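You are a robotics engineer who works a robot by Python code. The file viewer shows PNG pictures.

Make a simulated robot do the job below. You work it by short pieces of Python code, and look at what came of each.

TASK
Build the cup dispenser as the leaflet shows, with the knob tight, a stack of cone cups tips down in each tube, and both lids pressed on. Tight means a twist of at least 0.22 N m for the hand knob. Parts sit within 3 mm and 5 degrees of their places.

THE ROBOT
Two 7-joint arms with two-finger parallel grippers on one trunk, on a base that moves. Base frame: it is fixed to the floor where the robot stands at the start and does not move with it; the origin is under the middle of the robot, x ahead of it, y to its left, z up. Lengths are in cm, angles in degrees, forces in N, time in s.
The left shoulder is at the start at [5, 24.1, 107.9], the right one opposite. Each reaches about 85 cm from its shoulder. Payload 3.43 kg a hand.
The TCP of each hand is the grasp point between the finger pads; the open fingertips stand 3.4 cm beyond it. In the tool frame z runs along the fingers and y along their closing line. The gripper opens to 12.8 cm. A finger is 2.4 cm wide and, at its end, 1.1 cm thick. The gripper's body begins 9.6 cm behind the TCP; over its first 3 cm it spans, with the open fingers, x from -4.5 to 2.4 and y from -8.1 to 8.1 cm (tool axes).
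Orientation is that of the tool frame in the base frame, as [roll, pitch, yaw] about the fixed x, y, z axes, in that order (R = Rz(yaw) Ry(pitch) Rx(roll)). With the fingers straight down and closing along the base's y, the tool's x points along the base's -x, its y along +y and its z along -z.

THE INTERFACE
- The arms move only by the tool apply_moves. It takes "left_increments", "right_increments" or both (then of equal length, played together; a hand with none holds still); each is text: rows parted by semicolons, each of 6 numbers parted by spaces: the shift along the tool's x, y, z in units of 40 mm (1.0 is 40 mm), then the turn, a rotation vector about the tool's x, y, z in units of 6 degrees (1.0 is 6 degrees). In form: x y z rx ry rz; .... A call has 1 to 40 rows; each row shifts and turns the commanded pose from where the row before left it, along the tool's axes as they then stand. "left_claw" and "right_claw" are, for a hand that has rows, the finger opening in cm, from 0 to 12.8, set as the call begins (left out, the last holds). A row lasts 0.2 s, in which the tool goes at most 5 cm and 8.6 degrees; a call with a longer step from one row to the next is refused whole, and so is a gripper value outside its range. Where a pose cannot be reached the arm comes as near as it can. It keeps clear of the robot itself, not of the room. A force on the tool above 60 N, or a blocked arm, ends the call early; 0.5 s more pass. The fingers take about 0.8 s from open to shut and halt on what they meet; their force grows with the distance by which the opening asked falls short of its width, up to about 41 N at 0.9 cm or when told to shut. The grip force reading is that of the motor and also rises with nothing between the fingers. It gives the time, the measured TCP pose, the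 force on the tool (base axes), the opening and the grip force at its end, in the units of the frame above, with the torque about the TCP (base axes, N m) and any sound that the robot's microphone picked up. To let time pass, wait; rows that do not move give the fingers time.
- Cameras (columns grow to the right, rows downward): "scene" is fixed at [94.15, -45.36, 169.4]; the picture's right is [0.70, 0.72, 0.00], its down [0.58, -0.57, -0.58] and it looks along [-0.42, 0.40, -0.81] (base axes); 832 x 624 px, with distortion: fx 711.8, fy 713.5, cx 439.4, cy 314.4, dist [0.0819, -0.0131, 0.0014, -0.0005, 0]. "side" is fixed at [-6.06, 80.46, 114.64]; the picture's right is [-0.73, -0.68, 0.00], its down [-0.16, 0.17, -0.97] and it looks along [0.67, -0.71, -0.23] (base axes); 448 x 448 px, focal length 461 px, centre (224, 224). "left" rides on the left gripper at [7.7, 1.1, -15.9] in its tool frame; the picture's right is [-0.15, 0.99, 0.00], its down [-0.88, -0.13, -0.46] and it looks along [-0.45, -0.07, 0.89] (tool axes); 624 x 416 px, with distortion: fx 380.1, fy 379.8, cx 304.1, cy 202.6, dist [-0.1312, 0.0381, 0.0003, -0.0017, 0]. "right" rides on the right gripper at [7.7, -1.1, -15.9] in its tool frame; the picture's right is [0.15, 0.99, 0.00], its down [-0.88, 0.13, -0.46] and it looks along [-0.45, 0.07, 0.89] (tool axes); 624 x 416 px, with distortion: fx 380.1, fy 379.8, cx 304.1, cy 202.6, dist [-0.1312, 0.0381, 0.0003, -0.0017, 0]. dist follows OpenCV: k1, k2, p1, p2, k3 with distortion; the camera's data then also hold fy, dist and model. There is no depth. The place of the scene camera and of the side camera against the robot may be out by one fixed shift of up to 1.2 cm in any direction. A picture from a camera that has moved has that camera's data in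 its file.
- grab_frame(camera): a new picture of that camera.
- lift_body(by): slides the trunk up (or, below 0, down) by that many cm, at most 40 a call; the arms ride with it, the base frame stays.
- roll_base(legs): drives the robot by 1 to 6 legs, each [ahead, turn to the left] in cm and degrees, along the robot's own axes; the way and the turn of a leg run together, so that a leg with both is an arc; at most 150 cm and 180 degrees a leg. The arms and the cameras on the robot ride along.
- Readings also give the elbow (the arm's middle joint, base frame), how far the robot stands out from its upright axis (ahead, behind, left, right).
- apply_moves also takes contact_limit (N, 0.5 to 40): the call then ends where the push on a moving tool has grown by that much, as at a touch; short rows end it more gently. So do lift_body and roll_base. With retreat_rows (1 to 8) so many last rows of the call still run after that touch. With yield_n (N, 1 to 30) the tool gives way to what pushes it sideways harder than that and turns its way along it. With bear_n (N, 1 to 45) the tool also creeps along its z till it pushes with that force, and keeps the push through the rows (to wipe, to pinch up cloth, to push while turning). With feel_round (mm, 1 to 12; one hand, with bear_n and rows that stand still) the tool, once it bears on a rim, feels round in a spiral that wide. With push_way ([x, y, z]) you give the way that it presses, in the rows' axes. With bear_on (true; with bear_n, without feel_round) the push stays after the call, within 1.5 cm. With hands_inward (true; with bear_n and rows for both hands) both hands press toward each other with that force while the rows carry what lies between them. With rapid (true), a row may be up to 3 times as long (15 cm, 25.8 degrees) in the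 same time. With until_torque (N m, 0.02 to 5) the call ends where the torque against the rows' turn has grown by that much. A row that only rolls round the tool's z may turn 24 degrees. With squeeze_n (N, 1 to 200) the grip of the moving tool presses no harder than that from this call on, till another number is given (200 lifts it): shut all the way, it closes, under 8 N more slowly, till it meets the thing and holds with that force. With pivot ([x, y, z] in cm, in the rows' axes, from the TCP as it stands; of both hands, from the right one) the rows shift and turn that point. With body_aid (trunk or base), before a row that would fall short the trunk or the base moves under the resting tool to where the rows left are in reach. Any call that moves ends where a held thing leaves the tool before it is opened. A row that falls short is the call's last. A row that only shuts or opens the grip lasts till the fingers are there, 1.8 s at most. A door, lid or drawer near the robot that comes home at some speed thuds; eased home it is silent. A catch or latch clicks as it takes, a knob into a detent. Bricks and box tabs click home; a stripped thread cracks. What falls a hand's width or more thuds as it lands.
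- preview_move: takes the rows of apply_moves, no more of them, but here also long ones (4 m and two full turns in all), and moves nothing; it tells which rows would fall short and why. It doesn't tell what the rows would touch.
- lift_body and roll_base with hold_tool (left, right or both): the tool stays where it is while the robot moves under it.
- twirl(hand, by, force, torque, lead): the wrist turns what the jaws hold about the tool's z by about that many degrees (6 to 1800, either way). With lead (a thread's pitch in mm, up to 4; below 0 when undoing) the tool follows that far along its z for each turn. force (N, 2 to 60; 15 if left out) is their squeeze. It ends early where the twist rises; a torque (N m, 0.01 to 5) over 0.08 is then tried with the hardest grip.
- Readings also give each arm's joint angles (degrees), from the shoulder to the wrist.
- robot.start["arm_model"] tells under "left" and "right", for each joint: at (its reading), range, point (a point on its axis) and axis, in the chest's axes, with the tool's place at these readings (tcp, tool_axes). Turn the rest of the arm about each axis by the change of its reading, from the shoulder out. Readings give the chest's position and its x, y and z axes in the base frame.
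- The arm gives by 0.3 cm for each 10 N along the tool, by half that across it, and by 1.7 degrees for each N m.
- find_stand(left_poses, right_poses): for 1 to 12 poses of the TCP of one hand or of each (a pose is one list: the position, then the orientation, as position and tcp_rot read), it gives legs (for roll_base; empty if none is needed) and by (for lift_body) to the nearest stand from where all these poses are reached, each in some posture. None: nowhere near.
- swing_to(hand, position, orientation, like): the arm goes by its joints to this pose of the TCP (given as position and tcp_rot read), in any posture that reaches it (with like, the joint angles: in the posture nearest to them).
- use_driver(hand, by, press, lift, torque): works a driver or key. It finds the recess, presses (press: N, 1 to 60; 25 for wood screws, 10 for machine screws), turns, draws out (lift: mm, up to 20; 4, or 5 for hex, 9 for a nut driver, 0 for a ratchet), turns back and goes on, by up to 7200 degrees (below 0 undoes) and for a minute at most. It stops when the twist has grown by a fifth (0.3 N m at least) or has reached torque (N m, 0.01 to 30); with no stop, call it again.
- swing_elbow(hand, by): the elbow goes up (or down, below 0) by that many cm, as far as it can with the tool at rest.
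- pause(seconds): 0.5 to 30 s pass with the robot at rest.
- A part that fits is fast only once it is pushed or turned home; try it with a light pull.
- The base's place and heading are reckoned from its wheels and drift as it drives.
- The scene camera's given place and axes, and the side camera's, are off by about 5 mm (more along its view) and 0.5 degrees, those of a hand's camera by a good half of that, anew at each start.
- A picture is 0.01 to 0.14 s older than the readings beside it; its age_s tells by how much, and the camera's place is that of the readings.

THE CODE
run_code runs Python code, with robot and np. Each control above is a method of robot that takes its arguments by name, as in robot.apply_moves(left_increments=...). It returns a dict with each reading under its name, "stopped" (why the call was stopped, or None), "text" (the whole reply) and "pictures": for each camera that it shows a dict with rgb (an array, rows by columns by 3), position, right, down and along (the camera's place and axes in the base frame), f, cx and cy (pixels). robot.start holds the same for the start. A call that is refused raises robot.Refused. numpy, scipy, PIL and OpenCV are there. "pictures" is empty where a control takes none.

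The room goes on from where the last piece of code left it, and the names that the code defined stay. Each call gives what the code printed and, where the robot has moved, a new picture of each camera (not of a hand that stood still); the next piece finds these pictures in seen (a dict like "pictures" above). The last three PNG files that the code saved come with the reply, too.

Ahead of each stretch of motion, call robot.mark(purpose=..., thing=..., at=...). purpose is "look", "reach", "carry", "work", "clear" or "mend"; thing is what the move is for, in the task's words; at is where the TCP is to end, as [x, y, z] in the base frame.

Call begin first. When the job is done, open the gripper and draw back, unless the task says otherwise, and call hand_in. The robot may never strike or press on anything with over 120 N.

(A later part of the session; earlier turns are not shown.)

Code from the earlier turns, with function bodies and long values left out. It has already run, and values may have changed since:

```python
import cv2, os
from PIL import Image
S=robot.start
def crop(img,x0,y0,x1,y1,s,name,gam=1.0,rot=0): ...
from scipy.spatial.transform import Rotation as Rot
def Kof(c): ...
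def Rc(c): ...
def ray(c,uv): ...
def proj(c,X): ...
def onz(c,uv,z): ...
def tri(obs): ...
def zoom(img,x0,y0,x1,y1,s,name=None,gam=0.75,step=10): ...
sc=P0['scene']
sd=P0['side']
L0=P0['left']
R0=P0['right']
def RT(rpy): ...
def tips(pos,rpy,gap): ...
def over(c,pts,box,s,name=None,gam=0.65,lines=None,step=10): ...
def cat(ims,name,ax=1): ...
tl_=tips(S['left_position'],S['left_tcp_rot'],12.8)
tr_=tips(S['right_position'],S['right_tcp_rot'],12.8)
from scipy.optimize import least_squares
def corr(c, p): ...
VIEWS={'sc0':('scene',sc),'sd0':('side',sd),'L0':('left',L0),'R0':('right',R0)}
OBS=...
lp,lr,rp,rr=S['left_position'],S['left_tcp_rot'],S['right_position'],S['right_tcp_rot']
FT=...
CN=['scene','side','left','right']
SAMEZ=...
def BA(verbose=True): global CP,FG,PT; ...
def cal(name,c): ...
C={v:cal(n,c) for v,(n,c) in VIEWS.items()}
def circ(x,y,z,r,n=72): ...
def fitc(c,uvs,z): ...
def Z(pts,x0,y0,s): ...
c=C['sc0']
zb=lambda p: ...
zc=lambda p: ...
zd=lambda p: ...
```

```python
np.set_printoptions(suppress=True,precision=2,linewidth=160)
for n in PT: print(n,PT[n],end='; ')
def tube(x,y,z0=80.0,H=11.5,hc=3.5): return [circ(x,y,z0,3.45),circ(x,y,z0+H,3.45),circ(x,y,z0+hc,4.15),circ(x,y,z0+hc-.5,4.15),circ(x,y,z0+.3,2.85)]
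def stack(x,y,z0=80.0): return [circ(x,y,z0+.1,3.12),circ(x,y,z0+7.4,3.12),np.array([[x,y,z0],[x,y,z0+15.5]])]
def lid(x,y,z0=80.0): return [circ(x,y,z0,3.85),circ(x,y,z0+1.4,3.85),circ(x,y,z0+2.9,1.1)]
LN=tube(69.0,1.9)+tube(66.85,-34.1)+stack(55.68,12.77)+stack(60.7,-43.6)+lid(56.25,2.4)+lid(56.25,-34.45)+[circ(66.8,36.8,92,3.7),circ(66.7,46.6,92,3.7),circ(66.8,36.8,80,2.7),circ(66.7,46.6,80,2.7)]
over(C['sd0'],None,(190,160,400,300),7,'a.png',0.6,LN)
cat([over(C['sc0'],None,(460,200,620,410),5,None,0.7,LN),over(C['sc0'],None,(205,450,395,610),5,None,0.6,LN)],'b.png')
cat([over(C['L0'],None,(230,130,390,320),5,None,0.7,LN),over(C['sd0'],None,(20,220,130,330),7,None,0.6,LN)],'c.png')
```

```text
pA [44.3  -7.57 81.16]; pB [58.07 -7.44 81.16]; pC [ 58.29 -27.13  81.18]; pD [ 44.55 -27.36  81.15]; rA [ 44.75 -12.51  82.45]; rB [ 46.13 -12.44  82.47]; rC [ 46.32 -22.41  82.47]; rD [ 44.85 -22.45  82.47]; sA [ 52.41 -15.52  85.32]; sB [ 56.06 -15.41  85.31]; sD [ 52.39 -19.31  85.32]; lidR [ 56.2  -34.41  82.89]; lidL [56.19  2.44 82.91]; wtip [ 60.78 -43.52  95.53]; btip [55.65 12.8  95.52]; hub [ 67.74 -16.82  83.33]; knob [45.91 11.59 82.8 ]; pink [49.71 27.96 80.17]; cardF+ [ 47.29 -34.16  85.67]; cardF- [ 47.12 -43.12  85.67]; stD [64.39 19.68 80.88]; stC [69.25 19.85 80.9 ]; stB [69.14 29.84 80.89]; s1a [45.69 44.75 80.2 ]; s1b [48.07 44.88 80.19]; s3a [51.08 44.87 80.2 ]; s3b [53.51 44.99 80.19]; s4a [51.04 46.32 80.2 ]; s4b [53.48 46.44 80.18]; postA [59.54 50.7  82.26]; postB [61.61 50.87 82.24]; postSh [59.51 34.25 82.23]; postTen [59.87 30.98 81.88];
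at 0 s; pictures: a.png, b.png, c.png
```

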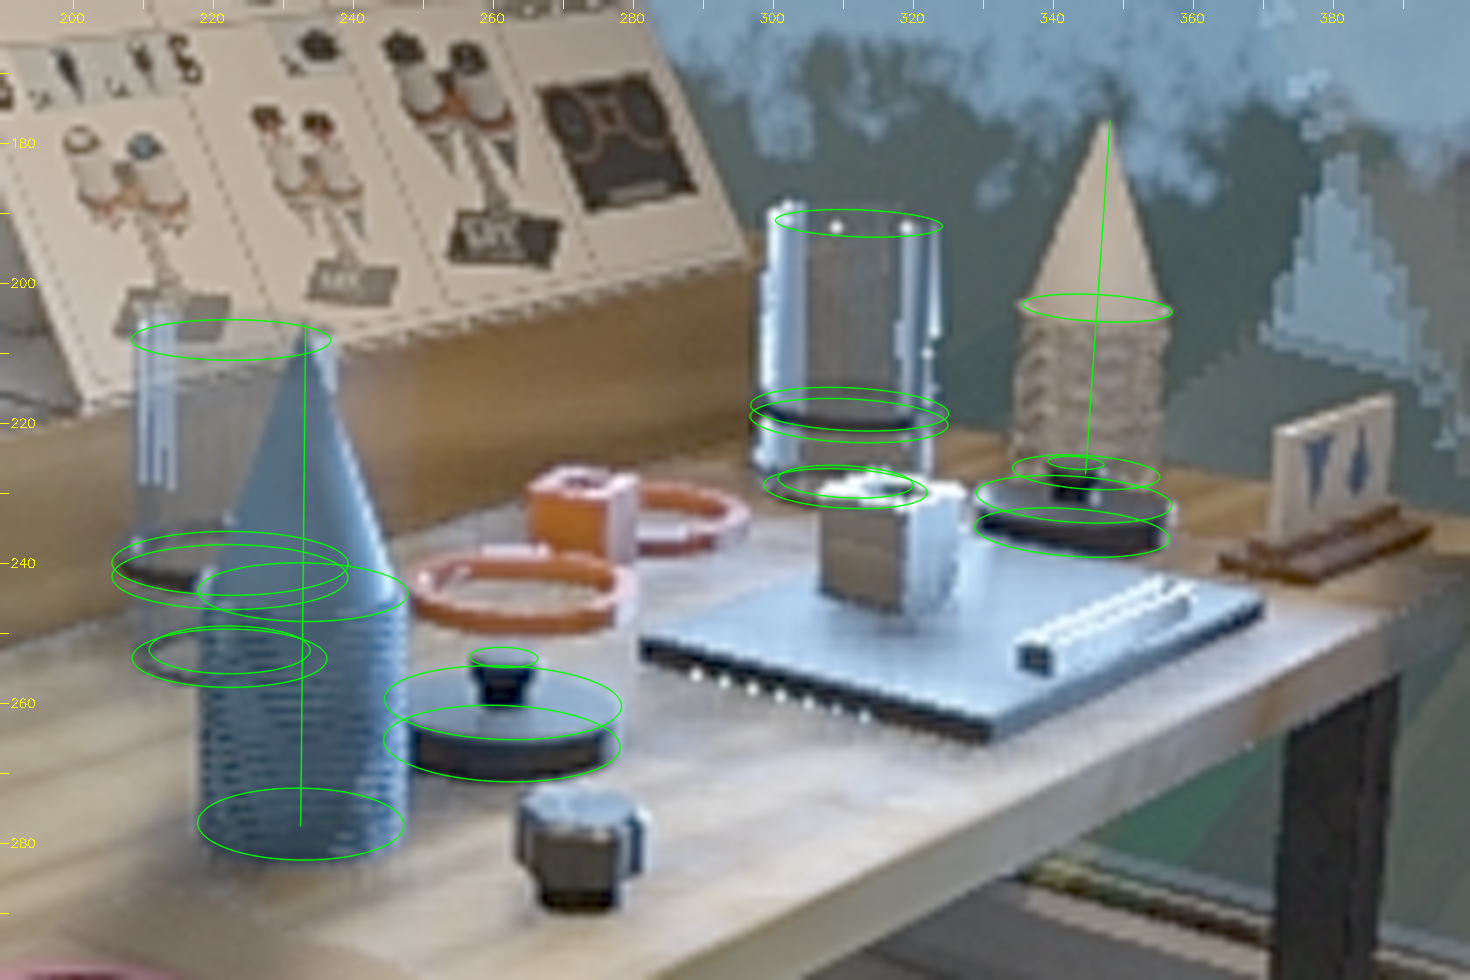

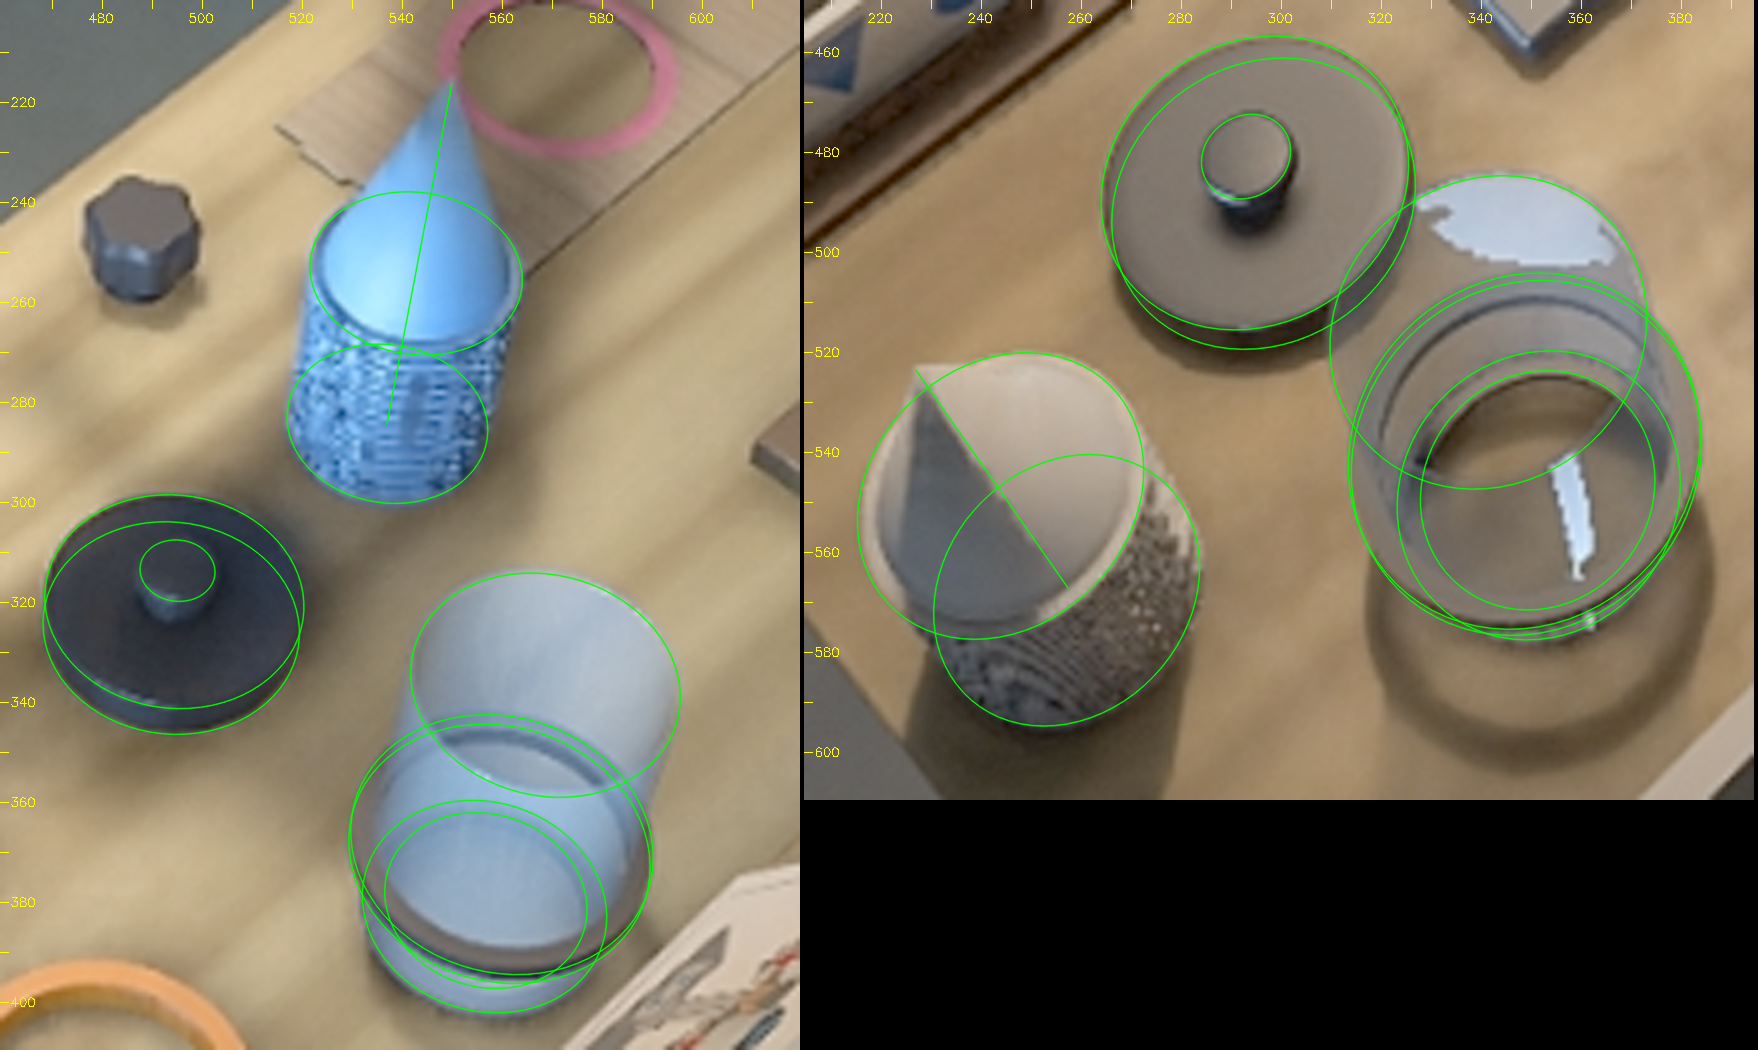

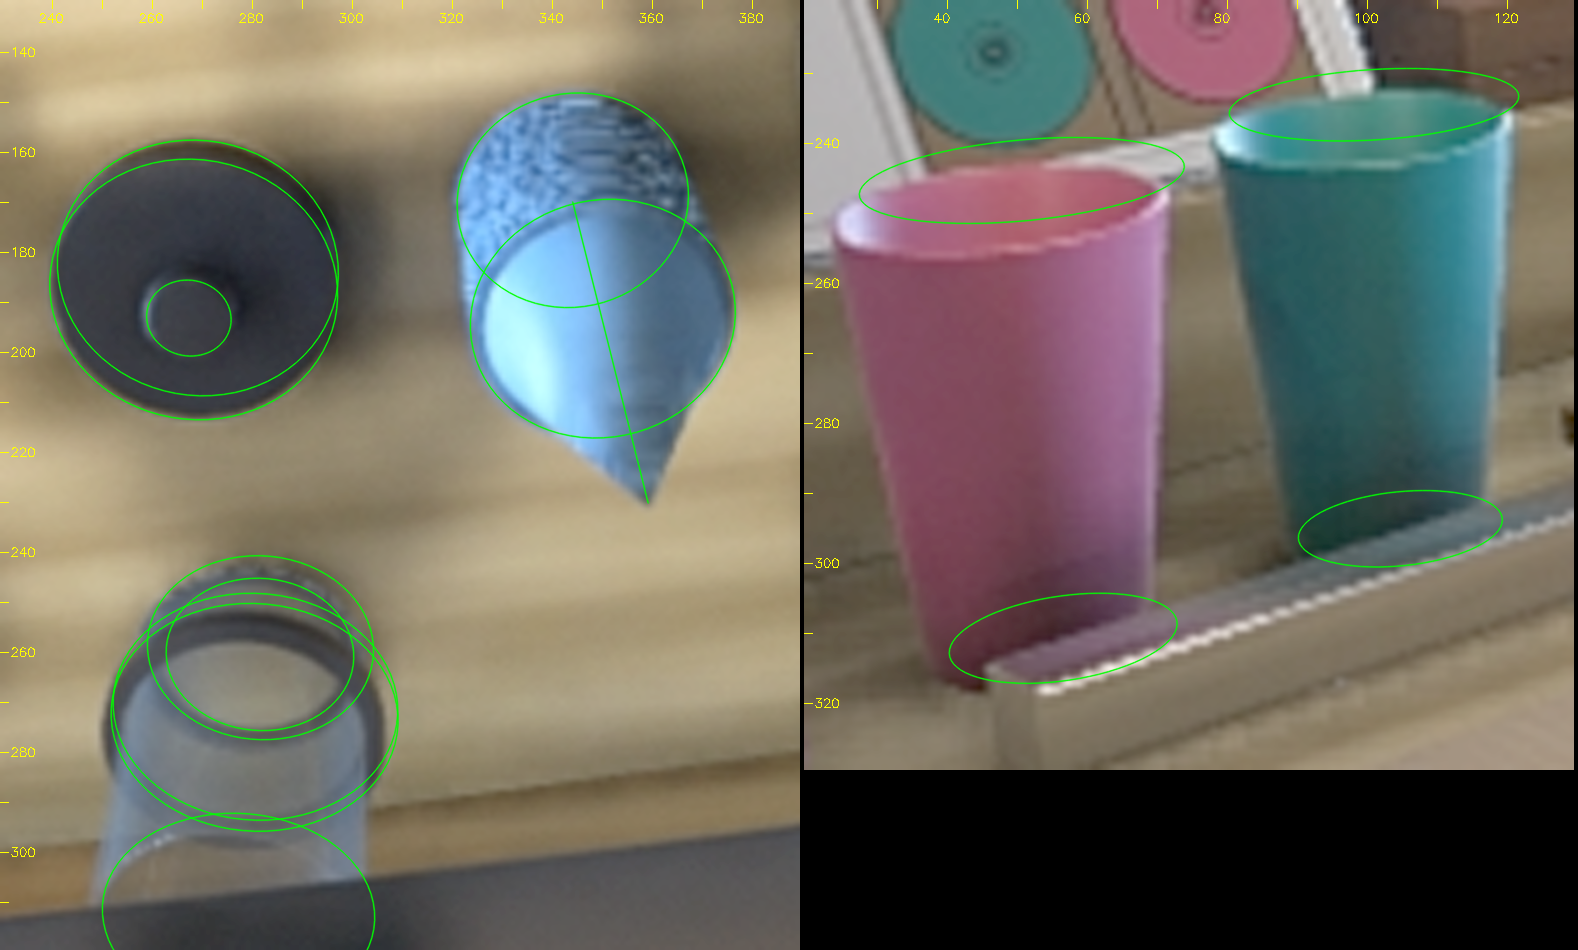

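```python
AM=S['arm_model'];CH=np.array(S['chest position'])
def FK(h,q,ch=None,full=False):
    m=AM[h];ch=CH if ch is None else ch
    R=np.eye(3);t=np.zeros(3);pts=[]
    for i in range(7):
        a=np.array(m['axis'][i]);a=a/np.linalg.norm(a);p=np.array(m['point'][i])
        Ri=Rot.from_rotvec(a*np.radians(q[i]-m['at'][i])).as_matrix()
        pts.append(R@p+t+ch)
        t=R@(p-Ri@p)+t;R=R@Ri
    P=R@np.array(m['tcp'])+t+ch;Rt=R@np.array(m['tool_axes']).T
    return (P,Rt,np.array(pts)) if full else (P,Rt)
def IK(h,P,R,q0,w=0.002,ch=None):
    rg=np.array(AM[h]['range']);q0=np.clip(q0,rg[:,0]+2.1,rg[:,1]-2.1)
    def r(q):
        p,Rt=FK(h,q,ch);return np.r_[p-P,Rot.from_matrix(Rt@R.T).as_rotvec()*30,w*(q-q0)]
    s=least_squares(r,q0,bounds=(rg[:,0]+2,rg[:,1]-2))
    return s.x,np.linalg.norm(s.fun[:6])
def ori(yaw=0,tilt=0,roll=0):
    # tool z: straight down, leaned forward by tilt toward heading yaw; roll about tool z. roll 0: camera on the robot's side / underneath
    return Rot.from_euler('z',yaw,degrees=True).as_matrix()@Rot.from_euler('y',-tilt,degrees=True).as_matrix()@np.diag([-1.,1,-1])@Rot.from_euler('z',roll,degrees=True).as_matrix()
print(ori(0,90,0).round(2),ori(0,90,180).round(2))
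rng=np.random.default_rng(0)
def sols(h,P,R,n=14,ch=None):
    rg=np.array(AM[h]['range']);out=[]
    for i in range(n):
        q,e=IK(h,np.array(P,float),R,rng.uniform(rg[:,0],rg[:,1]),ch=ch)
        if e<0.1 and not any(abs(q-o).max()<25 for o in out): out.append(q)
    for q in out: print('   ',q.round(0),'elbow',FK(h,q,ch,True)[2][3].round(0))
for nm,h,P,R in[('card','right',(47.3,-38.7,87),ori(90)),('card','right',(47.3,-38.7,87),ori(-90)),('post pick','left',(60.6,42.5,83.8),ori(90)),('post pick','left',(60.6,42.5,83.8),ori(-90)),('post ins up','left',(51.65,-17.4,89.4),ori(0,90,180)),('post ins down','left',(51.65,-17.4,89.4),ori(0,90,0))]:
    print(nm);sols(h,P,R)
```

```text
[[-0.  0.  1.]
 [ 0.  1.  0.]
 [-1.  0. -0.]] [[ 0.  0.  1.]
 [ 0. -1.  0.]
 [ 1.  0. -0.]]
card
    [ 132.   54. -145.   93.  -67.   71.  114.] elbow [ 20. -49. 119.]
    [ 132.   -7.  145.   93. -142.  -53. -136.] elbow [ 29. -22. 127.]
    [ 116.  -21.  121.   93. -115.  -70. -151.] elbow [ 32. -15. 120.]
    [-55. 121.  47.  93. -73.  77. 116.] elbow [ 20. -50. 117.]
    [  58.   56.  -39.   93. -107.  113.  116.] elbow [ 21. -49.  99.]
    [  59.   57.  -42.   93.   74. -112.  -64.] elbow [ 21. -49. 100.]
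    [117. -21. 121.  93.  65.  70.  29.] elbow [ 32. -15. 120.]
    [-38. 145.   7.  93. -41.  54. 100.] elbow [ 22. -42. 127.]
card
    [ 121.  -18.  127.   93.   60.   66. -149.] elbow [ 31. -16. 122.]
    [ 128.   57. -138.   93.  109.  -75.  115.] elbow [ 20. -49. 118.]
    [ 74.  63. -63.  93. -97. 103. -62.] elbow [ 21. -51. 104.]
    [  58.   56.  -39.   93.   73. -113.  116.] elbow [ 21. -49.  99.]
    [-58. 120.  52.  93. -75.  79. -63.] elbow [ 20. -50. 116.]
post pick
    [  68.   20.   -1.   41.    8. -110.   75.] elbow [33. 35. 99.]
    [  75.   34.  -45.   41.   54. -102.   88.] elbow [ 31.  40. 102.]
    [ 84.  38. -74.  41.  78. -94.  92.] elbow [ 31.  42. 106.]
    [  74.    5.   43.   41.  139.  105. -122.] elbow [ 35.  28. 101.]
    [  94.   38. -102.   41.  -81.   86.  -88.] elbow [ 31.  42. 109.]
post pick
    [ 86.  -1.  80.  41. 101.  93.  51.] elbow [ 36.  25. 106.]
    [  97.   37. -111.   41.  107.  -83.  -88.] elbow [ 31.  41. 110.]
    [107.   7. 145.  41.  33.  72.  60.] elbow [ 35.  29. 115.]
    [  82.   37.  -68.   41. -107.   96.   91.] elbow [ 31.  41. 105.]
    [ 75.   4.  47.  41. 134. 104.  57.] elbow [ 35.  28. 101.]
    [  68.   22.   -8.   41.   16. -110. -103.] elbow [33. 36. 99.]
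    [ 101.   36. -122.   41.  -65.   80.   90.] elbow [ 31.  41. 112.]
post ins up
    [ 50. -18. -89.  75. 140.  92.  88.] elbow [27. 13. 89.]
    [  31.  -21.  -71.   75.  -63.  -77. -104.] elbow [20. 11. 84.]
    [ 53. -18. -92.  75. -36. -93. -90.] elbow [28. 13. 91.]
post ins down
    [ 31. -21. -71.  75. -63. -77.  76.] elbow [20. 11. 84.]
    [ 47. -18. -86.  75. 136.  89. -95.] elbow [26. 13. 88.]
at 0 s; pictures: none, as the robot has not moved
```

```python
from scipy.spatial.transform import Slerp, RotationSpline
from scipy.interpolate import PchipInterpolator
def rows_of(p,R,poses):
    out=[]
    for P2,R2 in poses:
        d=R.T@(np.array(P2,float)-p)/4.0; w=np.degrees(Rot.from_matrix(R.T@R2).as_rotvec())/6.0
        out.append(' '.join('%.5f'%v for v in np.r_[d,w]));p,R=np.array(P2,float),R2
    return '; '.join(out)
LAST=dict(S)
def meas(h,r=None):
    r=r or LAST; return np.array(r[h+'_position'],float),RT(r[h+'_tcp_rot'])
CMD={h:meas(h) for h in('left','right')}
def prev(h,poses,start=None):
    p,R=start or CMD[h]
    r=robot.preview_move(**{h+'_increments':rows_of(p,R,poses)});print(r['text']);return r
prev('left',[((60.6,42.5,100),ori(90)),((60.6,42.5,83.8),ori(90)),((60.6,42.5,88),ori(90)),((52,42.5,106),ori(90)),((50,10,106),ori(0,90,180)),((51.65,-17.4,96),ori(0,90,180)),((51.65,-17.4,89.4),ori(0,90,180))])
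prev('right',[((47.3,-38.7,95),ori(90)),((47.3,-38.7,87),ori(90)),((47.3,-38.7,91),ori(90)),((45.5,-17.5,91),ori(90)),((45.5,-17.5,87),ori(90))])
prev('right',[((47.3,-38.7,95),ori(-90)),((47.3,-38.7,87),ori(-90)),((47.3,-38.7,91),ori(-90)),((45.5,-17.5,91),ori(-90)),((45.5,-17.5,87),ori(-90))])
```

```text
left hand would fall short: row 6, 7 (row 6: the arm would meet the robot's body; short by 7.3 cm and 0.0 degrees; no clear posture reaches the last pose from here; it does with the tool turned by [0.0, -11.0, -11.0] degrees about the base axes; with body_aid the robot looks for a place from which the rows are in reach)
right hand would fall short: row 1, 2, 3, 4, 5 (row 1: joint 1, 7 at its end (1 is at the shoulder); short by 13.4 cm and 46.0 degrees; another posture of the arm reaches the last pose; with body_aid the robot looks for a place from which the rows are in reach)
every row is in reach
at 0 s; pictures: scene, side
```

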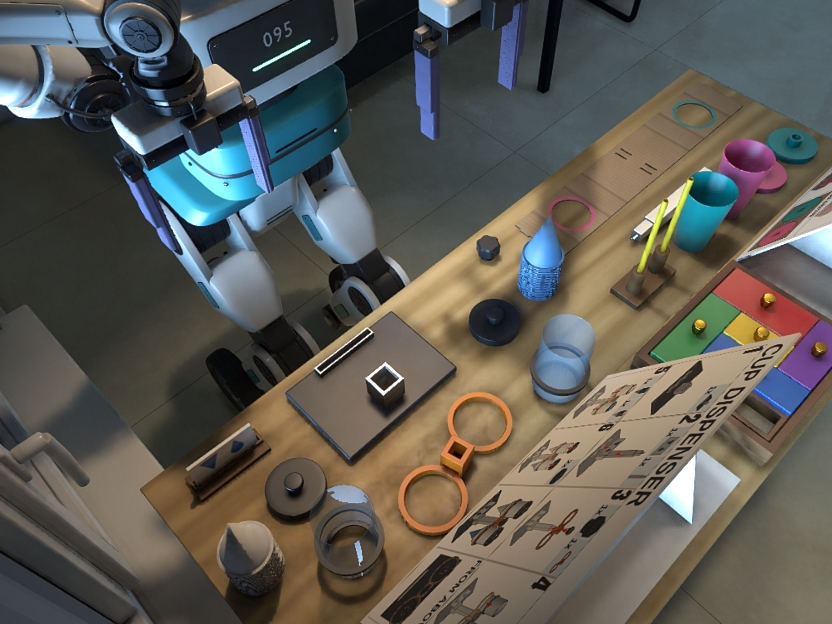

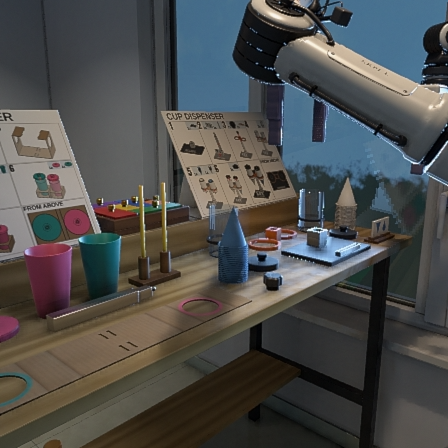

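```python
def pose6(P,R): return [float(v) for v in P]+[float(v) for v in Rot.from_matrix(R).as_euler('xyz',degrees=True)]
def fs(L=None,Rr=None):
    kw={}
    if L: kw['left_poses']=[pose6(*a) for a in L]
    if Rr: kw['right_poses']=[pose6(*a) for a in Rr]
    r=robot.find_stand(**kw);print(r['text']);return r
ins=[((51.65,-17.4,96),ori(0,90,180)),((51.65,-17.4,89.4),ori(0,90,180))]
fs(ins)
fs(ins+[((60.6,42.5,83.8),ori(90))])
fs(ins+[((60.6,42.5,83.8),ori(90)),((45.9,11.6,84),ori(0)),((54.2,-17.35,107),ori(0))])
```

```text
code11:9: UserWarning: Gimbal lock detected. Setting third angle to zero since it is not possible to uniquely determine all angles.
  fs(ins)
legs: [[0.0, -90.0], [7.5, 0.0], [0.0, 90.0]]
by: 0.0
code11:10: UserWarning: Gimbal lock detected. Setting third angle to zero since it is not possible to uniquely determine all angles.
  fs(ins+[((60.6,42.5,83.8),ori(90))])
legs: [[7.5, 0.0], [0.0, -15.0]]
by: 0.0
code11:11: UserWarning: Gimbal lock detected. Setting third angle to zero since it is not possible to uniquely determine all angles.
  fs(ins+[((60.6,42.5,83.8),ori(90)),((45.9,11.6,84),ori(0)),((54.2,-17.35,107),ori(0))])
legs: [[7.5, 0.0], [0.0, -30.0]]
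by: 10.0
at 0 s; pictures: scene, side
```

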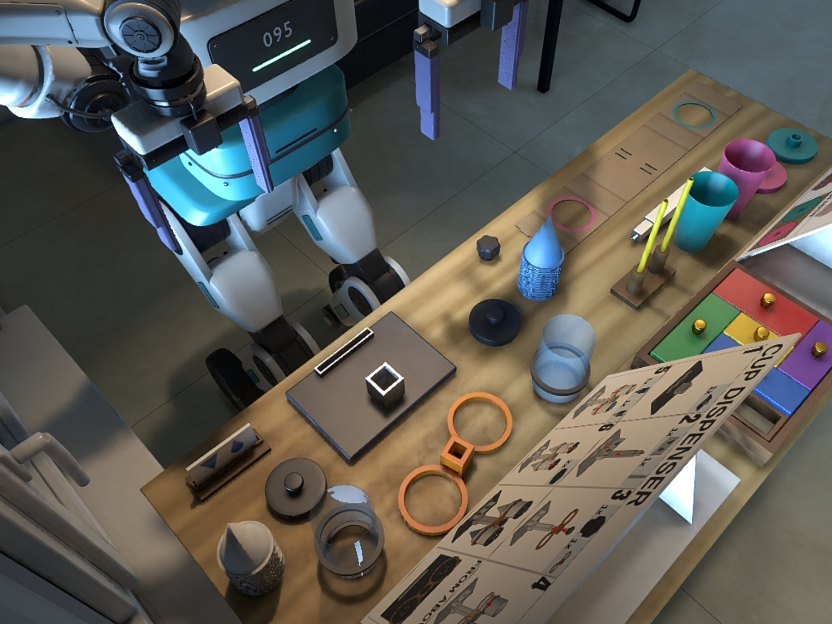

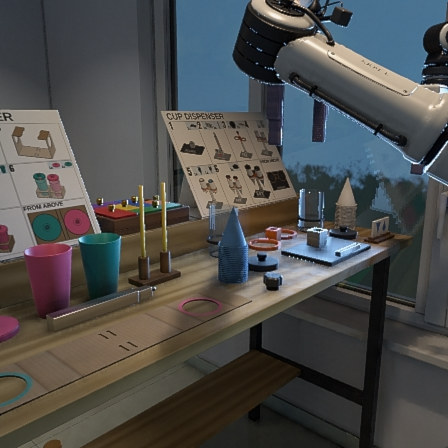

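```python
import warnings;warnings.filterwarnings('ignore')
def asif(poses,fw,turn,up=0):
    Rz=Rot.from_euler('z',-turn,degrees=True).as_matrix()
    return [(Rz@(np.array(P,float)-[fw,0,up]),Rz@R) for P,R in poses]
def tcp_at(pt,R,d): return np.array(pt,float)-d*R[:,2]
postL=[((58,42.5,100),ori(90)),((60.6,42.5,83.8),ori(90)),((60.6,42.5,88),ori(90)),((52,42.5,106),ori(90)),((50,15,108),ori(0,90,180)),((51.65,-17.4,96),ori(0,90,180)),((51.65,-17.4,89.4),ori(0,90,180))]
for fw,turn in[(0,-10),(0,-15),(0,-20),(0,-25),(3,-15),(3,-20)]:
    print(fw,turn,end=' ');prev('left',asif(postL,fw,turn))
```

```text
0 -10 left hand would fall short: row 5, 6, 7 (row 5: joint 4 at its end (1 is at the shoulder); short by 7.5 cm and 33.0 degrees; another posture of the arm reaches the last pose; with body_aid the robot looks for a place from which the rows are in reach)
0 -15 left hand would fall short: row 5, 6, 7 (row 5: joint 4 at its end (1 is at the shoulder); short by 8.4 cm and 36.0 degrees; another posture of the arm reaches the last pose; with body_aid the robot looks for a place from which the rows are in reach)
0 -20 left hand would fall short: row 4, 5, 6, 7 (row 4: joint 1, 3, 6 at its end (1 is at the shoulder); short by 1.3 cm and 0.0 degrees; another posture of the arm reaches the last pose; with body_aid the robot looks for a place from which the rows are in reach)
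0 -25 left hand would fall short: row 4, 5, 6, 7 (row 4: joint 6 at its end (1 is at the shoulder); short by 9.6 cm and 0.0 degrees; another posture of the arm reaches the last pose; with body_aid the robot looks for a place from which the rows are in reach)
3 -15 left hand would fall short: row 5, 6, 7 (row 5: joint 4 at its end (1 is at the shoulder); short by 9.9 cm and 42.0 degrees; another posture of the arm reaches the last pose; with body_aid the robot looks for a place from which the rows are in reach)
3 -20 left hand would fall short: row 4, 5, 6, 7 (row 4: joint 1, 3, 6 at its end (1 is at the shoulder); short by 6.7 cm and 0.0 degrees; another posture of the arm reaches the last pose; with body_aid the robot looks for a place from which the rows are in reach)
at 0 s; pictures: scene, side
```

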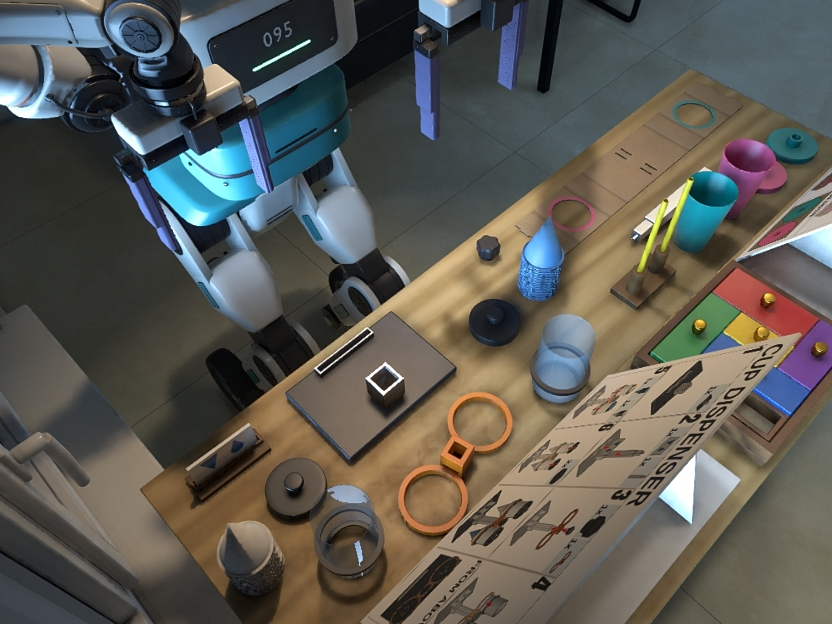

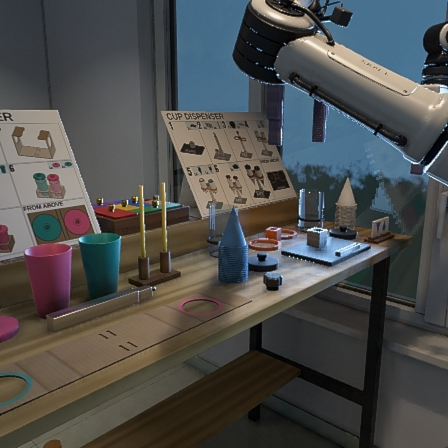

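```python
def sl(R1,R2,t): return R1@Rot.from_rotvec(t*Rot.from_matrix(R1.T@R2).as_rotvec()).as_matrix()
Ra=ori(90);Rb=ori(0,90,180)
def short(h,poses,start=None):
    p,R=start or CMD[h]
    t=robot.preview_move(**{h+'_increments':rows_of(p,R,poses)})['text']
    return t.replace('(1 is at the shoulder)','').replace('; with body_aid the robot looks for a place from which the rows are in reach','').replace(' hand would fall short','')
head=[((56,40,102),Ra),((60.6,42.5,83.8),Ra),((60.6,42.5,87),Ra),((54,42,100),Ra)]
tail=[((51.65,-17.4,96),Rb),((51.65,-17.4,89.4),Rb)]
mids={'slerp':[((53,25,108),sl(Ra,Rb,.15)),((54,5,110),sl(Ra,Rb,.5)),((53,-12,106),sl(Ra,Rb,.85))],
 'viaY':[((52,20,110),ori(-90,45,180)),((52,-5,110),ori(-60,80,180)),((52,-15,104),ori(-20,90,180))]}
for k,m in mids.items():
  for fw,turn in[(0,-10),(0,-15),(0,-20),(3,-15),(3,-20)]:
    print(k,fw,turn,short('left',asif(head+m+tail,fw,turn)))
```

```text
slerp 0 -10 left: row 9 (row 9: the arm would meet the robot's body; short by 1.6 cm and 0.0 degrees; another posture of the arm reaches the last pose)
slerp 0 -15 every row is in reach
slerp 0 -20 every row is in reach
slerp 3 -15 every row is in reach
slerp 3 -20 left: row 4 (row 4: joint 1, 6 at its end ; short by 1.3 cm and 0.0 degrees; another posture of the arm reaches the last pose)
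viaY 0 -10 left: row 8 (row 8: the arm would meet the robot's body; short by 0.9 cm and 2.0 degrees; another posture of the arm reaches the last pose)
viaY 0 -15 left: row 7, 8, 9 (row 7: joint 5 at its end ; short by 6.9 cm and 24.0 degrees; another posture of the arm reaches the last pose)
viaY 0 -20 left: row 7, 8, 9 (row 7: joint 5 at its end ; short by 6.9 cm and 24.0 degrees; another posture of the arm reaches the last pose)
viaY 3 -15 left: row 7, 8, 9 (row 7: joint 5 at its end ; short by 7.4 cm and 26.0 degrees; another posture of the arm reaches the last pose)
viaY 3 -20 left: row 4, 7, 8, 9 (row 4: joint 1, 6 at its end ; short by 1.3 cm and 0.0 degrees; another posture of the arm reaches the last pose)
at 0 s; pictures: scene, side
```

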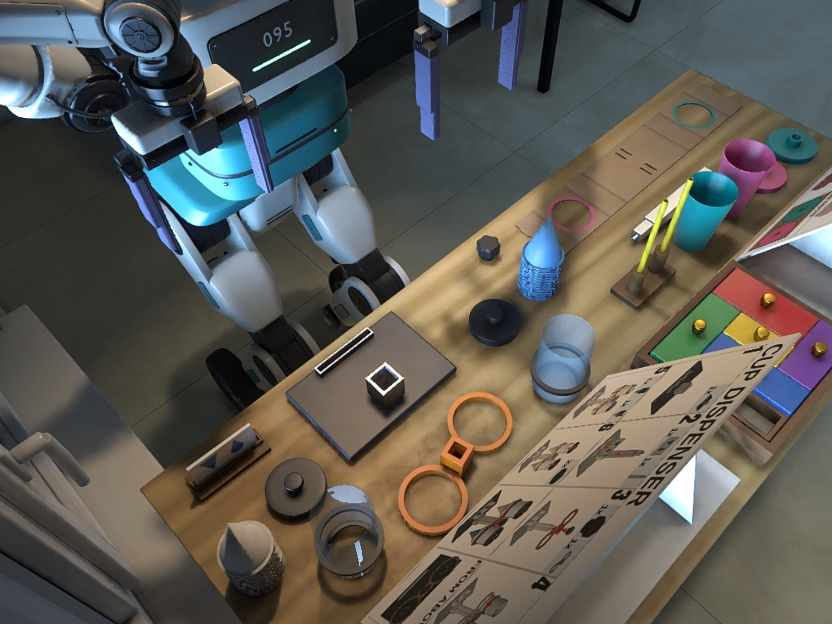

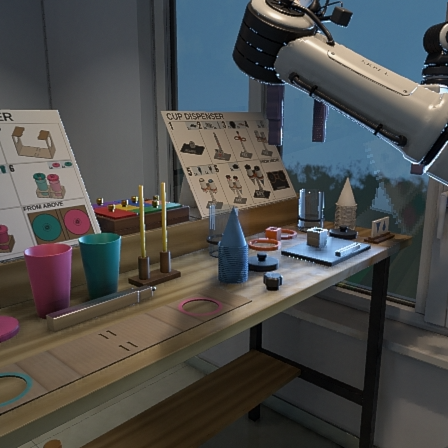

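```python
def G(pt,R,d=0): return (tcp_at(pt,R,d),R)
def flip(a,b,y0,y1,sgn,n=4,th=17,zmid=None):
    out=[]
    for t in np.linspace(0,1,n+1)[1:]:
        R=ori(y0+(y1-y0)*t,90-th+2*th*t,180+sgn*180*t)
        out.append(G(np.array(a)*(1-t)+np.array(b)*t,R,2.4))
    return out
for turn in(-18,):
  for up in (0,8):
    seqR=[((47.3,-38.7,87),ori(-90)),((45.5,-17.45,87),ori(-90)),G((60,-17,100),ori(15,20,135),0),G((67.75,-16.85,82.3),ori(15.5,30,180),2.4),G((54.2,-17.35,104),ori(0,30,180),2.4),G((54.2,-17.35,100),ori(0,30,180),2.4),
       G((50,-25,81.2),ori(0,55,180),3.4),G((66.85,-34.1,90),ori(-10,35,180),1.5),G((54.2,-23.6,110),ori(-10,35,180),1.5)]
    print(up,'R',short('right',asif(seqR,0,turn,up)))
    for sgn in(1,-1):
      for y0 in(-20,-35):
        s=[((47.3,-38.7,97),ori(-90)),G((54.2,-23.6,110),ori(-10,35,180),1.5),G((55,-40,90),ori(y0,73,180),2.4),G((60.75,-43.5,81.9),ori(y0,73,180),2.4),G((60.75,-43.5,95),ori(y0,73,180),2.4)]+flip((60.75,-43.5,100),(56,-22,123),y0,0,sgn)+[G((54.2,-11.1,123),ori(10,107,0),2.4),G((54.2,-11.1,111),ori(10,107,0),2.4)]
        print(up,'Rstack',sgn,y0,short('right',asif(s,0,turn,up)))
```

```text
0 R right: row 1, 2, 3, 4, 5, 6, 7, 8, 9 (row 1: joint 1, 2 at its end ; short by 3.5 cm and 7.0 degrees; another posture of the arm reaches the last pose)
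0 Rstack 1 -20 right: row 1, 2, 3, 4, 5, 7, 8, 9, 10, 11 (row 1: joint 1, 2 at its end ; short by 2.6 cm and 6.0 degrees; another posture of the arm reaches the last pose)
0 Rstack 1 -35 right: row 1, 2, 3, 4, 5, 6, 7, 8, 9, 10, 11 (row 1: joint 1, 2 at its end ; short by 2.6 cm and 6.0 degrees; another posture of the arm reaches the last pose)
0 Rstack -1 -20 right: row 1, 2, 3, 4, 5, 6, 7, 8, 9, 10, 11 (row 1: joint 1, 2 at its end ; short by 2.6 cm and 6.0 degrees; another posture of the arm reaches the last pose)
0 Rstack -1 -35 right: row 1, 2, 3, 4, 5, 6, 7, 8, 9, 10, 11 (row 1: joint 1, 2 at its end ; short by 2.6 cm and 6.0 degrees; another posture of the arm reaches the last pose)
8 R right: row 1, 2, 3, 4, 5, 6, 7, 8, 9 (row 1: joint 1, 2 at its end ; short by 6.4 cm and 12.0 degrees; another posture of the arm reaches the last pose)
8 Rstack 1 -20 right: row 1, 2, 3, 4, 5, 6, 7, 8, 9, 10, 11 (row 1: joint 1, 2 at its end ; short by 3.1 cm and 7.0 degrees; another posture of the arm reaches the last pose)
8 Rstack 1 -35 right: row 1, 2, 3, 4, 5, 6, 7, 8, 9, 10, 11 (row 1: joint 1, 2 at its end ; short by 3.1 cm and 7.0 degrees; another posture of the arm reaches the last pose)
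8 Rstack -1 -20 right: row 1, 2, 3, 4, 5, 6, 7, 8, 9, 10, 11 (row 1: joint 1, 2 at its end ; short by 3.1 cm and 7.0 degrees; another posture of the arm reaches the last pose)
8 Rstack -1 -35 right: row 1, 2, 3, 4, 5, 6, 7, 8, 9, 10, 11 (row 1: joint 1, 2 at its end ; short by 3.1 cm and 7.0 degrees; another posture of the arm reaches the last pose)
at 0 s; pictures: scene, side
```

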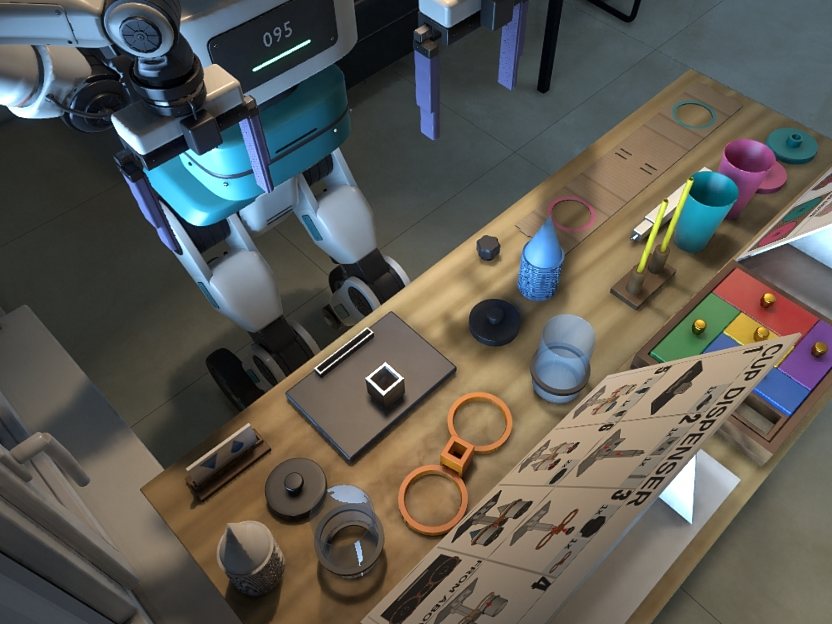

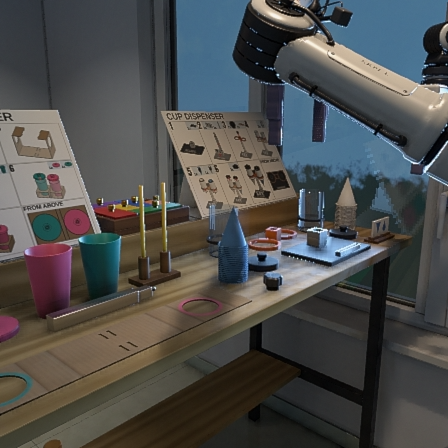

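```python
turn=-18
for up in (0,8):
    s=[((50,20,105),ori(90)),((53,-5,106),sl(Ra,Rb,.7)),((51.65,-17.4,89.4),Rb),((42,-17.4,93),Rb),((46,0,100),ori(-10,40,180)),((45.9,11.6,84),ori(-20,0,180)),((48,5,108),ori(-20,0,180)),((54.2,-17.35,107),ori(-20,0,180)),((54.2,-17.35,104),ori(-20,0,180)),G((69,1.9,90),ori(-20,30,180),1.5),G((54.2,-11.1,110),ori(-30,30,180),1.5)]
    print(up,'L',short('left',asif(s,0,turn,up)))
    for sgn in(1,-1):
      for y0 in(-10,-35):
        s=[((50,20,105),ori(90)),G((54.2,-11.1,110),ori(-30,30,180),1.5),G((52,14,90),ori(y0,73,180),2.4),G((55.7,12.8,81.9),ori(y0,73,180),2.4),G((58,12.8,95),ori(y0,73,180),2.4)]+flip((58,12.8,100),(58,-5,123),y0,-30,sgn)+[G((54.2,-23.6,123),ori(-30,107,0),2.4),G((54.2,-23.6,111),ori(-30,107,0),2.4)]
        print(up,'Lstack',sgn,y0,short('left',asif(s,0,turn,up)))
```

```text
0 L left: row 4, 5, 8 (row 4: the arm would meet the robot's body; short by 7.6 cm and 0.0 degrees; another posture of the arm reaches the last pose)
0 Lstack 1 -10 left: row 3, 4, 5, 6, 7, 8, 9, 10 (row 3: joint 4 at its end ; short by 11.8 cm and 17.0 degrees; another posture of the arm reaches the last pose)
0 Lstack 1 -35 left: row 3, 4, 8, 9, 10, 11 (row 3: joint 4 at its end ; short by 11.2 cm and 14.0 degrees; another posture of the arm reaches the last pose)
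0 Lstack -1 -10 left: row 3, 4, 5, 6, 7, 8, 9, 10, 11 (row 3: joint 4 at its end ; short by 11.8 cm and 17.0 degrees; another posture of the arm reaches the last pose)
0 Lstack -1 -35 left: row 3, 4, 8, 9, 10, 11 (row 3: joint 4 at its end ; short by 11.2 cm and 14.0 degrees; another posture of the arm reaches the last pose)
8 L left: row 4, 5 (row 4: the arm would meet the robot's body; short by 7.1 cm and 0.0 degrees; another posture of the arm reaches the last pose)
8 Lstack 1 -10 left: row 3, 4, 5, 6, 7, 8, 9, 10, 11 (row 3: joint 4 at its end ; short by 11.3 cm and 16.0 degrees; another posture of the arm reaches the last pose)
8 Lstack 1 -35 left: row 3, 9, 10, 11 (row 3: joint 4, 5 at its end ; short by 10.3 cm and 13.0 degrees; another posture of the arm reaches the last pose)
8 Lstack -1 -10 left: row 3, 4, 5, 6, 7, 8, 9, 10, 11 (row 3: joint 4 at its end ; short by 11.3 cm and 16.0 degrees; another posture of the arm reaches the last pose)
8 Lstack -1 -35 left: row 3, 9, 10, 11 (row 3: joint 4, 5 at its end ; short by 10.3 cm and 13.0 degrees; another posture of the arm reaches the last pose)
at 0 s; pictures: scene, side
```

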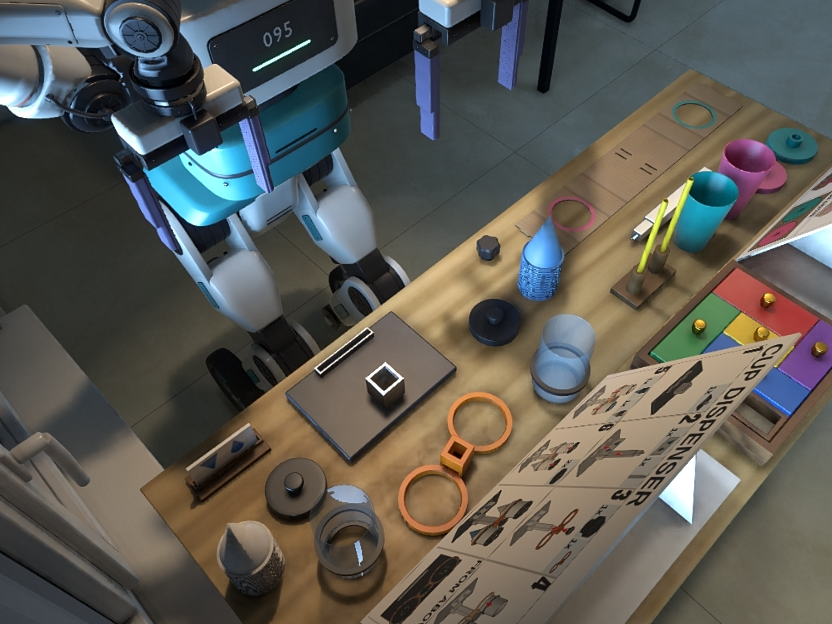

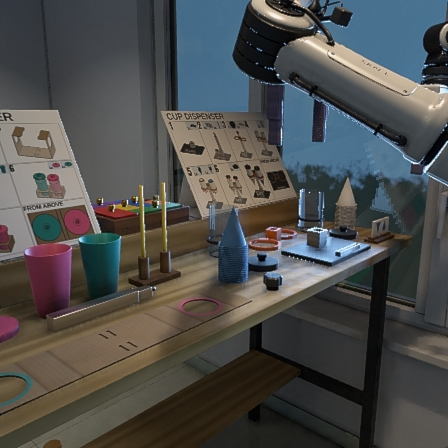

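```python
print('floor-wall',onz(C['R0'],[(211,20),(207,60),(205,85)],0))
print('table corners',onz(C['sc0'],[(141,488),(243,622),(690,70),(410,288)],80.1))
# lines along x: intersect the planes from two cameras
def xline(obs):
    A=[];b=[]
    for c,uv in obs:
        v=ray(c,uv);n=np.cross(v,[1,0,0]);n/=np.linalg.norm(n);A.append(n[1:]);b.append(n@c['position'])
    return np.linalg.lstsq(np.array(A),np.array(b),rcond=None)[0]
cat([zoom(sc['rgb'],0,280,260,624,2.5,None,0.6,20),zoom(R0['rgb'],0,0,260,300,2.5,None,0.6,20)],'a.png')
zoom(sd['rgb'],150,0,448,448,2.5,'b.png',0.55,20)
for z in (100,110,120,130): print(z,onz(C['sc0'],[(45,440),(85,480)],z))
```

```text
floor-wall [[ 27.77 -49.95   0.  ]
 [ 39.52 -50.45   0.  ]
 [ 47.24 -50.66   0.  ]]
table corners [[ 42.35 -48.35  80.1 ]
 [ 64.61 -48.25  80.1 ]
 [ 41.35  73.44  80.1 ]
 [ 42.54  -2.07  80.1 ]]
100 [[ 42.58 -51.82 100.  ]
 [ 49.32 -51.08 100.  ]]
110 [[ 50.02 -50.87 110.  ]
 [ 55.77 -50.24 110.  ]]
120 [[ 57.45 -49.93 120.  ]
 [ 62.23 -49.4  120.  ]]
130 [[ 64.89 -48.98 130.  ]
 [ 68.68 -48.56 130.  ]]
at 0 s; pictures: a.png, b.png
```

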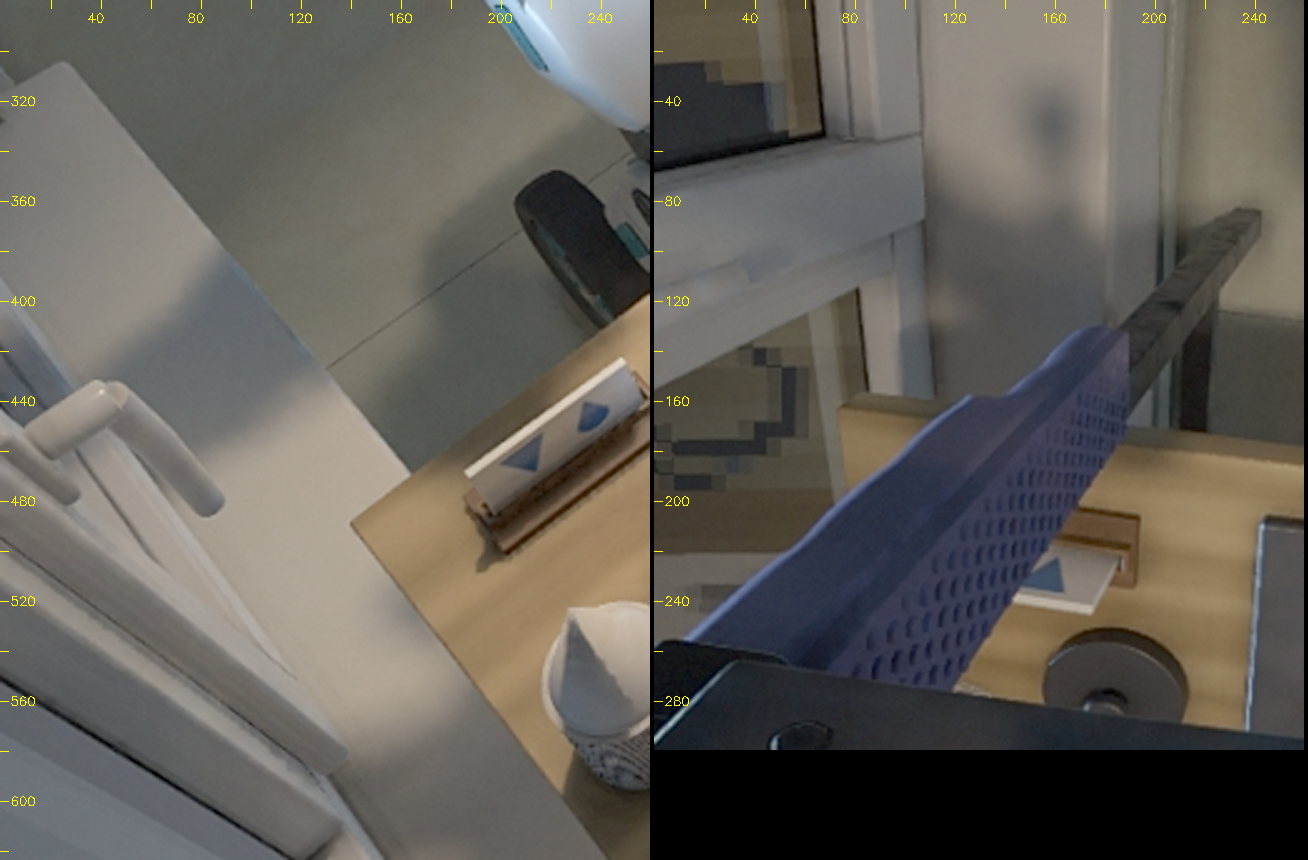

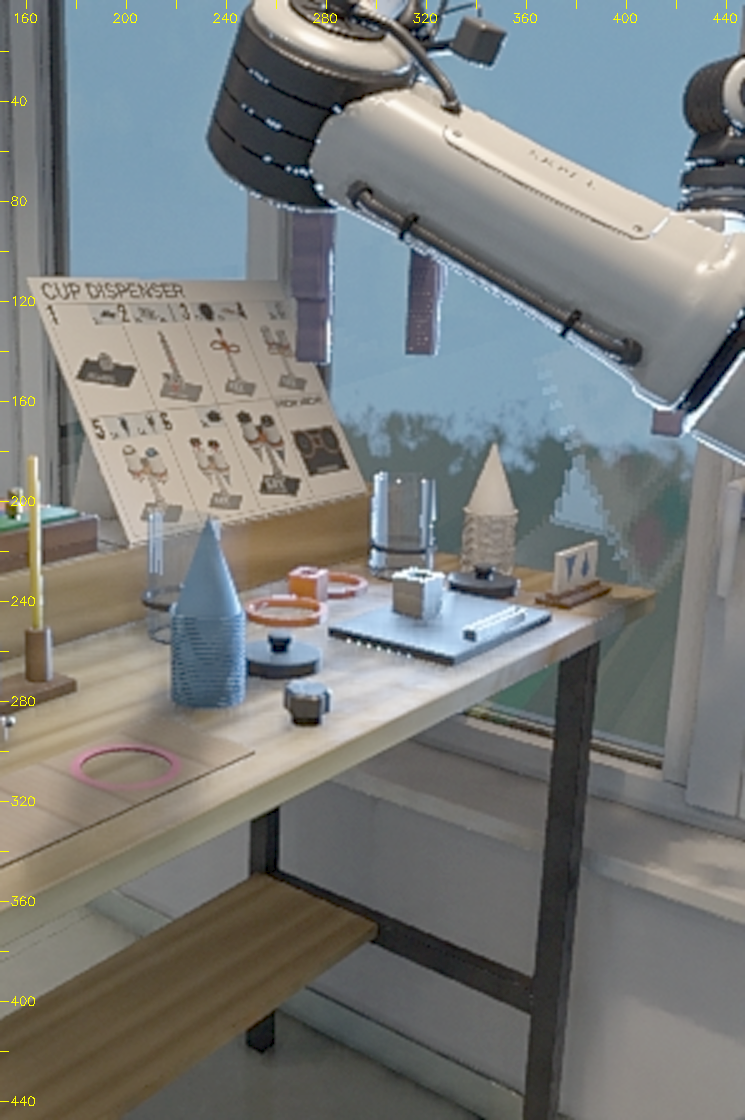

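```python
sc_,sd_,R_=C['sc0'],C['sd0'],C['R0']
print('sill front',xline([(R_,(181,60)),(sc_,(100,392)),(sd_,(400,352))]),xline([(R_,(181,60)),(sd_,(400,352))]))
print('sill-frame',xline([(R_,(108,60)),(sd_,(400,322))]),xline([(R_,(108,60)),(sc_,(80,520))]))
print('handle top',tri([(sc_,(47,440)),(sd_,(444,193))]),'end',tri([(sc_,(86,481)),(sd_,(441,238))]))
for z in(35,40,45,50):print('sill end',onz(sc_,(25,305),z),onz(R_,[(108,54),(108,86),(68,54)],z))
cat([zoom(sd['rgb'],380,150,448,380,4,None,0.5,10),zoom(sc['rgb'],0,100,140,460,2.5,None,0.5,20),zoom(L0['rgb'],0,0,200,140,3,None,0.6,20)],'a.png')
```

```text
sill front [-45.26  45.02] [-45.51  44.82]
sill-frame [-58.58  48.03] [-59.66  45.79]
handle top (array([ 36.41, -52.59,  92.22]), [[-3.9, -2.1], [-1.6, 0.9]]) end (array([ 35.81, -52.95,  79.38]), [[-2.7, -1.3], [-1.3, 0.6]])
sill end [-39.69 -45.71  35.  ] [[ 35.9  -64.8   35.  ]
 [ 43.04 -65.14  35.  ]
 [ 36.89 -74.14  35.  ]]
sill end [-34.7  -45.69  40.  ] [[ 35.12 -62.39  40.  ]
 [ 41.84 -62.71  40.  ]
 [ 36.05 -71.19  40.  ]]
sill end [-29.71 -45.68  45.  ] [[ 34.33 -59.99  45.  ]
 [ 40.64 -60.29  45.  ]
 [ 35.21 -68.24  45.  ]]
sill end [-24.73 -45.66  50.  ] [[ 33.55 -57.58  50.  ]
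 [ 39.44 -57.86  50.  ]
 [ 34.37 -65.29  50.  ]]
at 0 s; pictures: a.png
```

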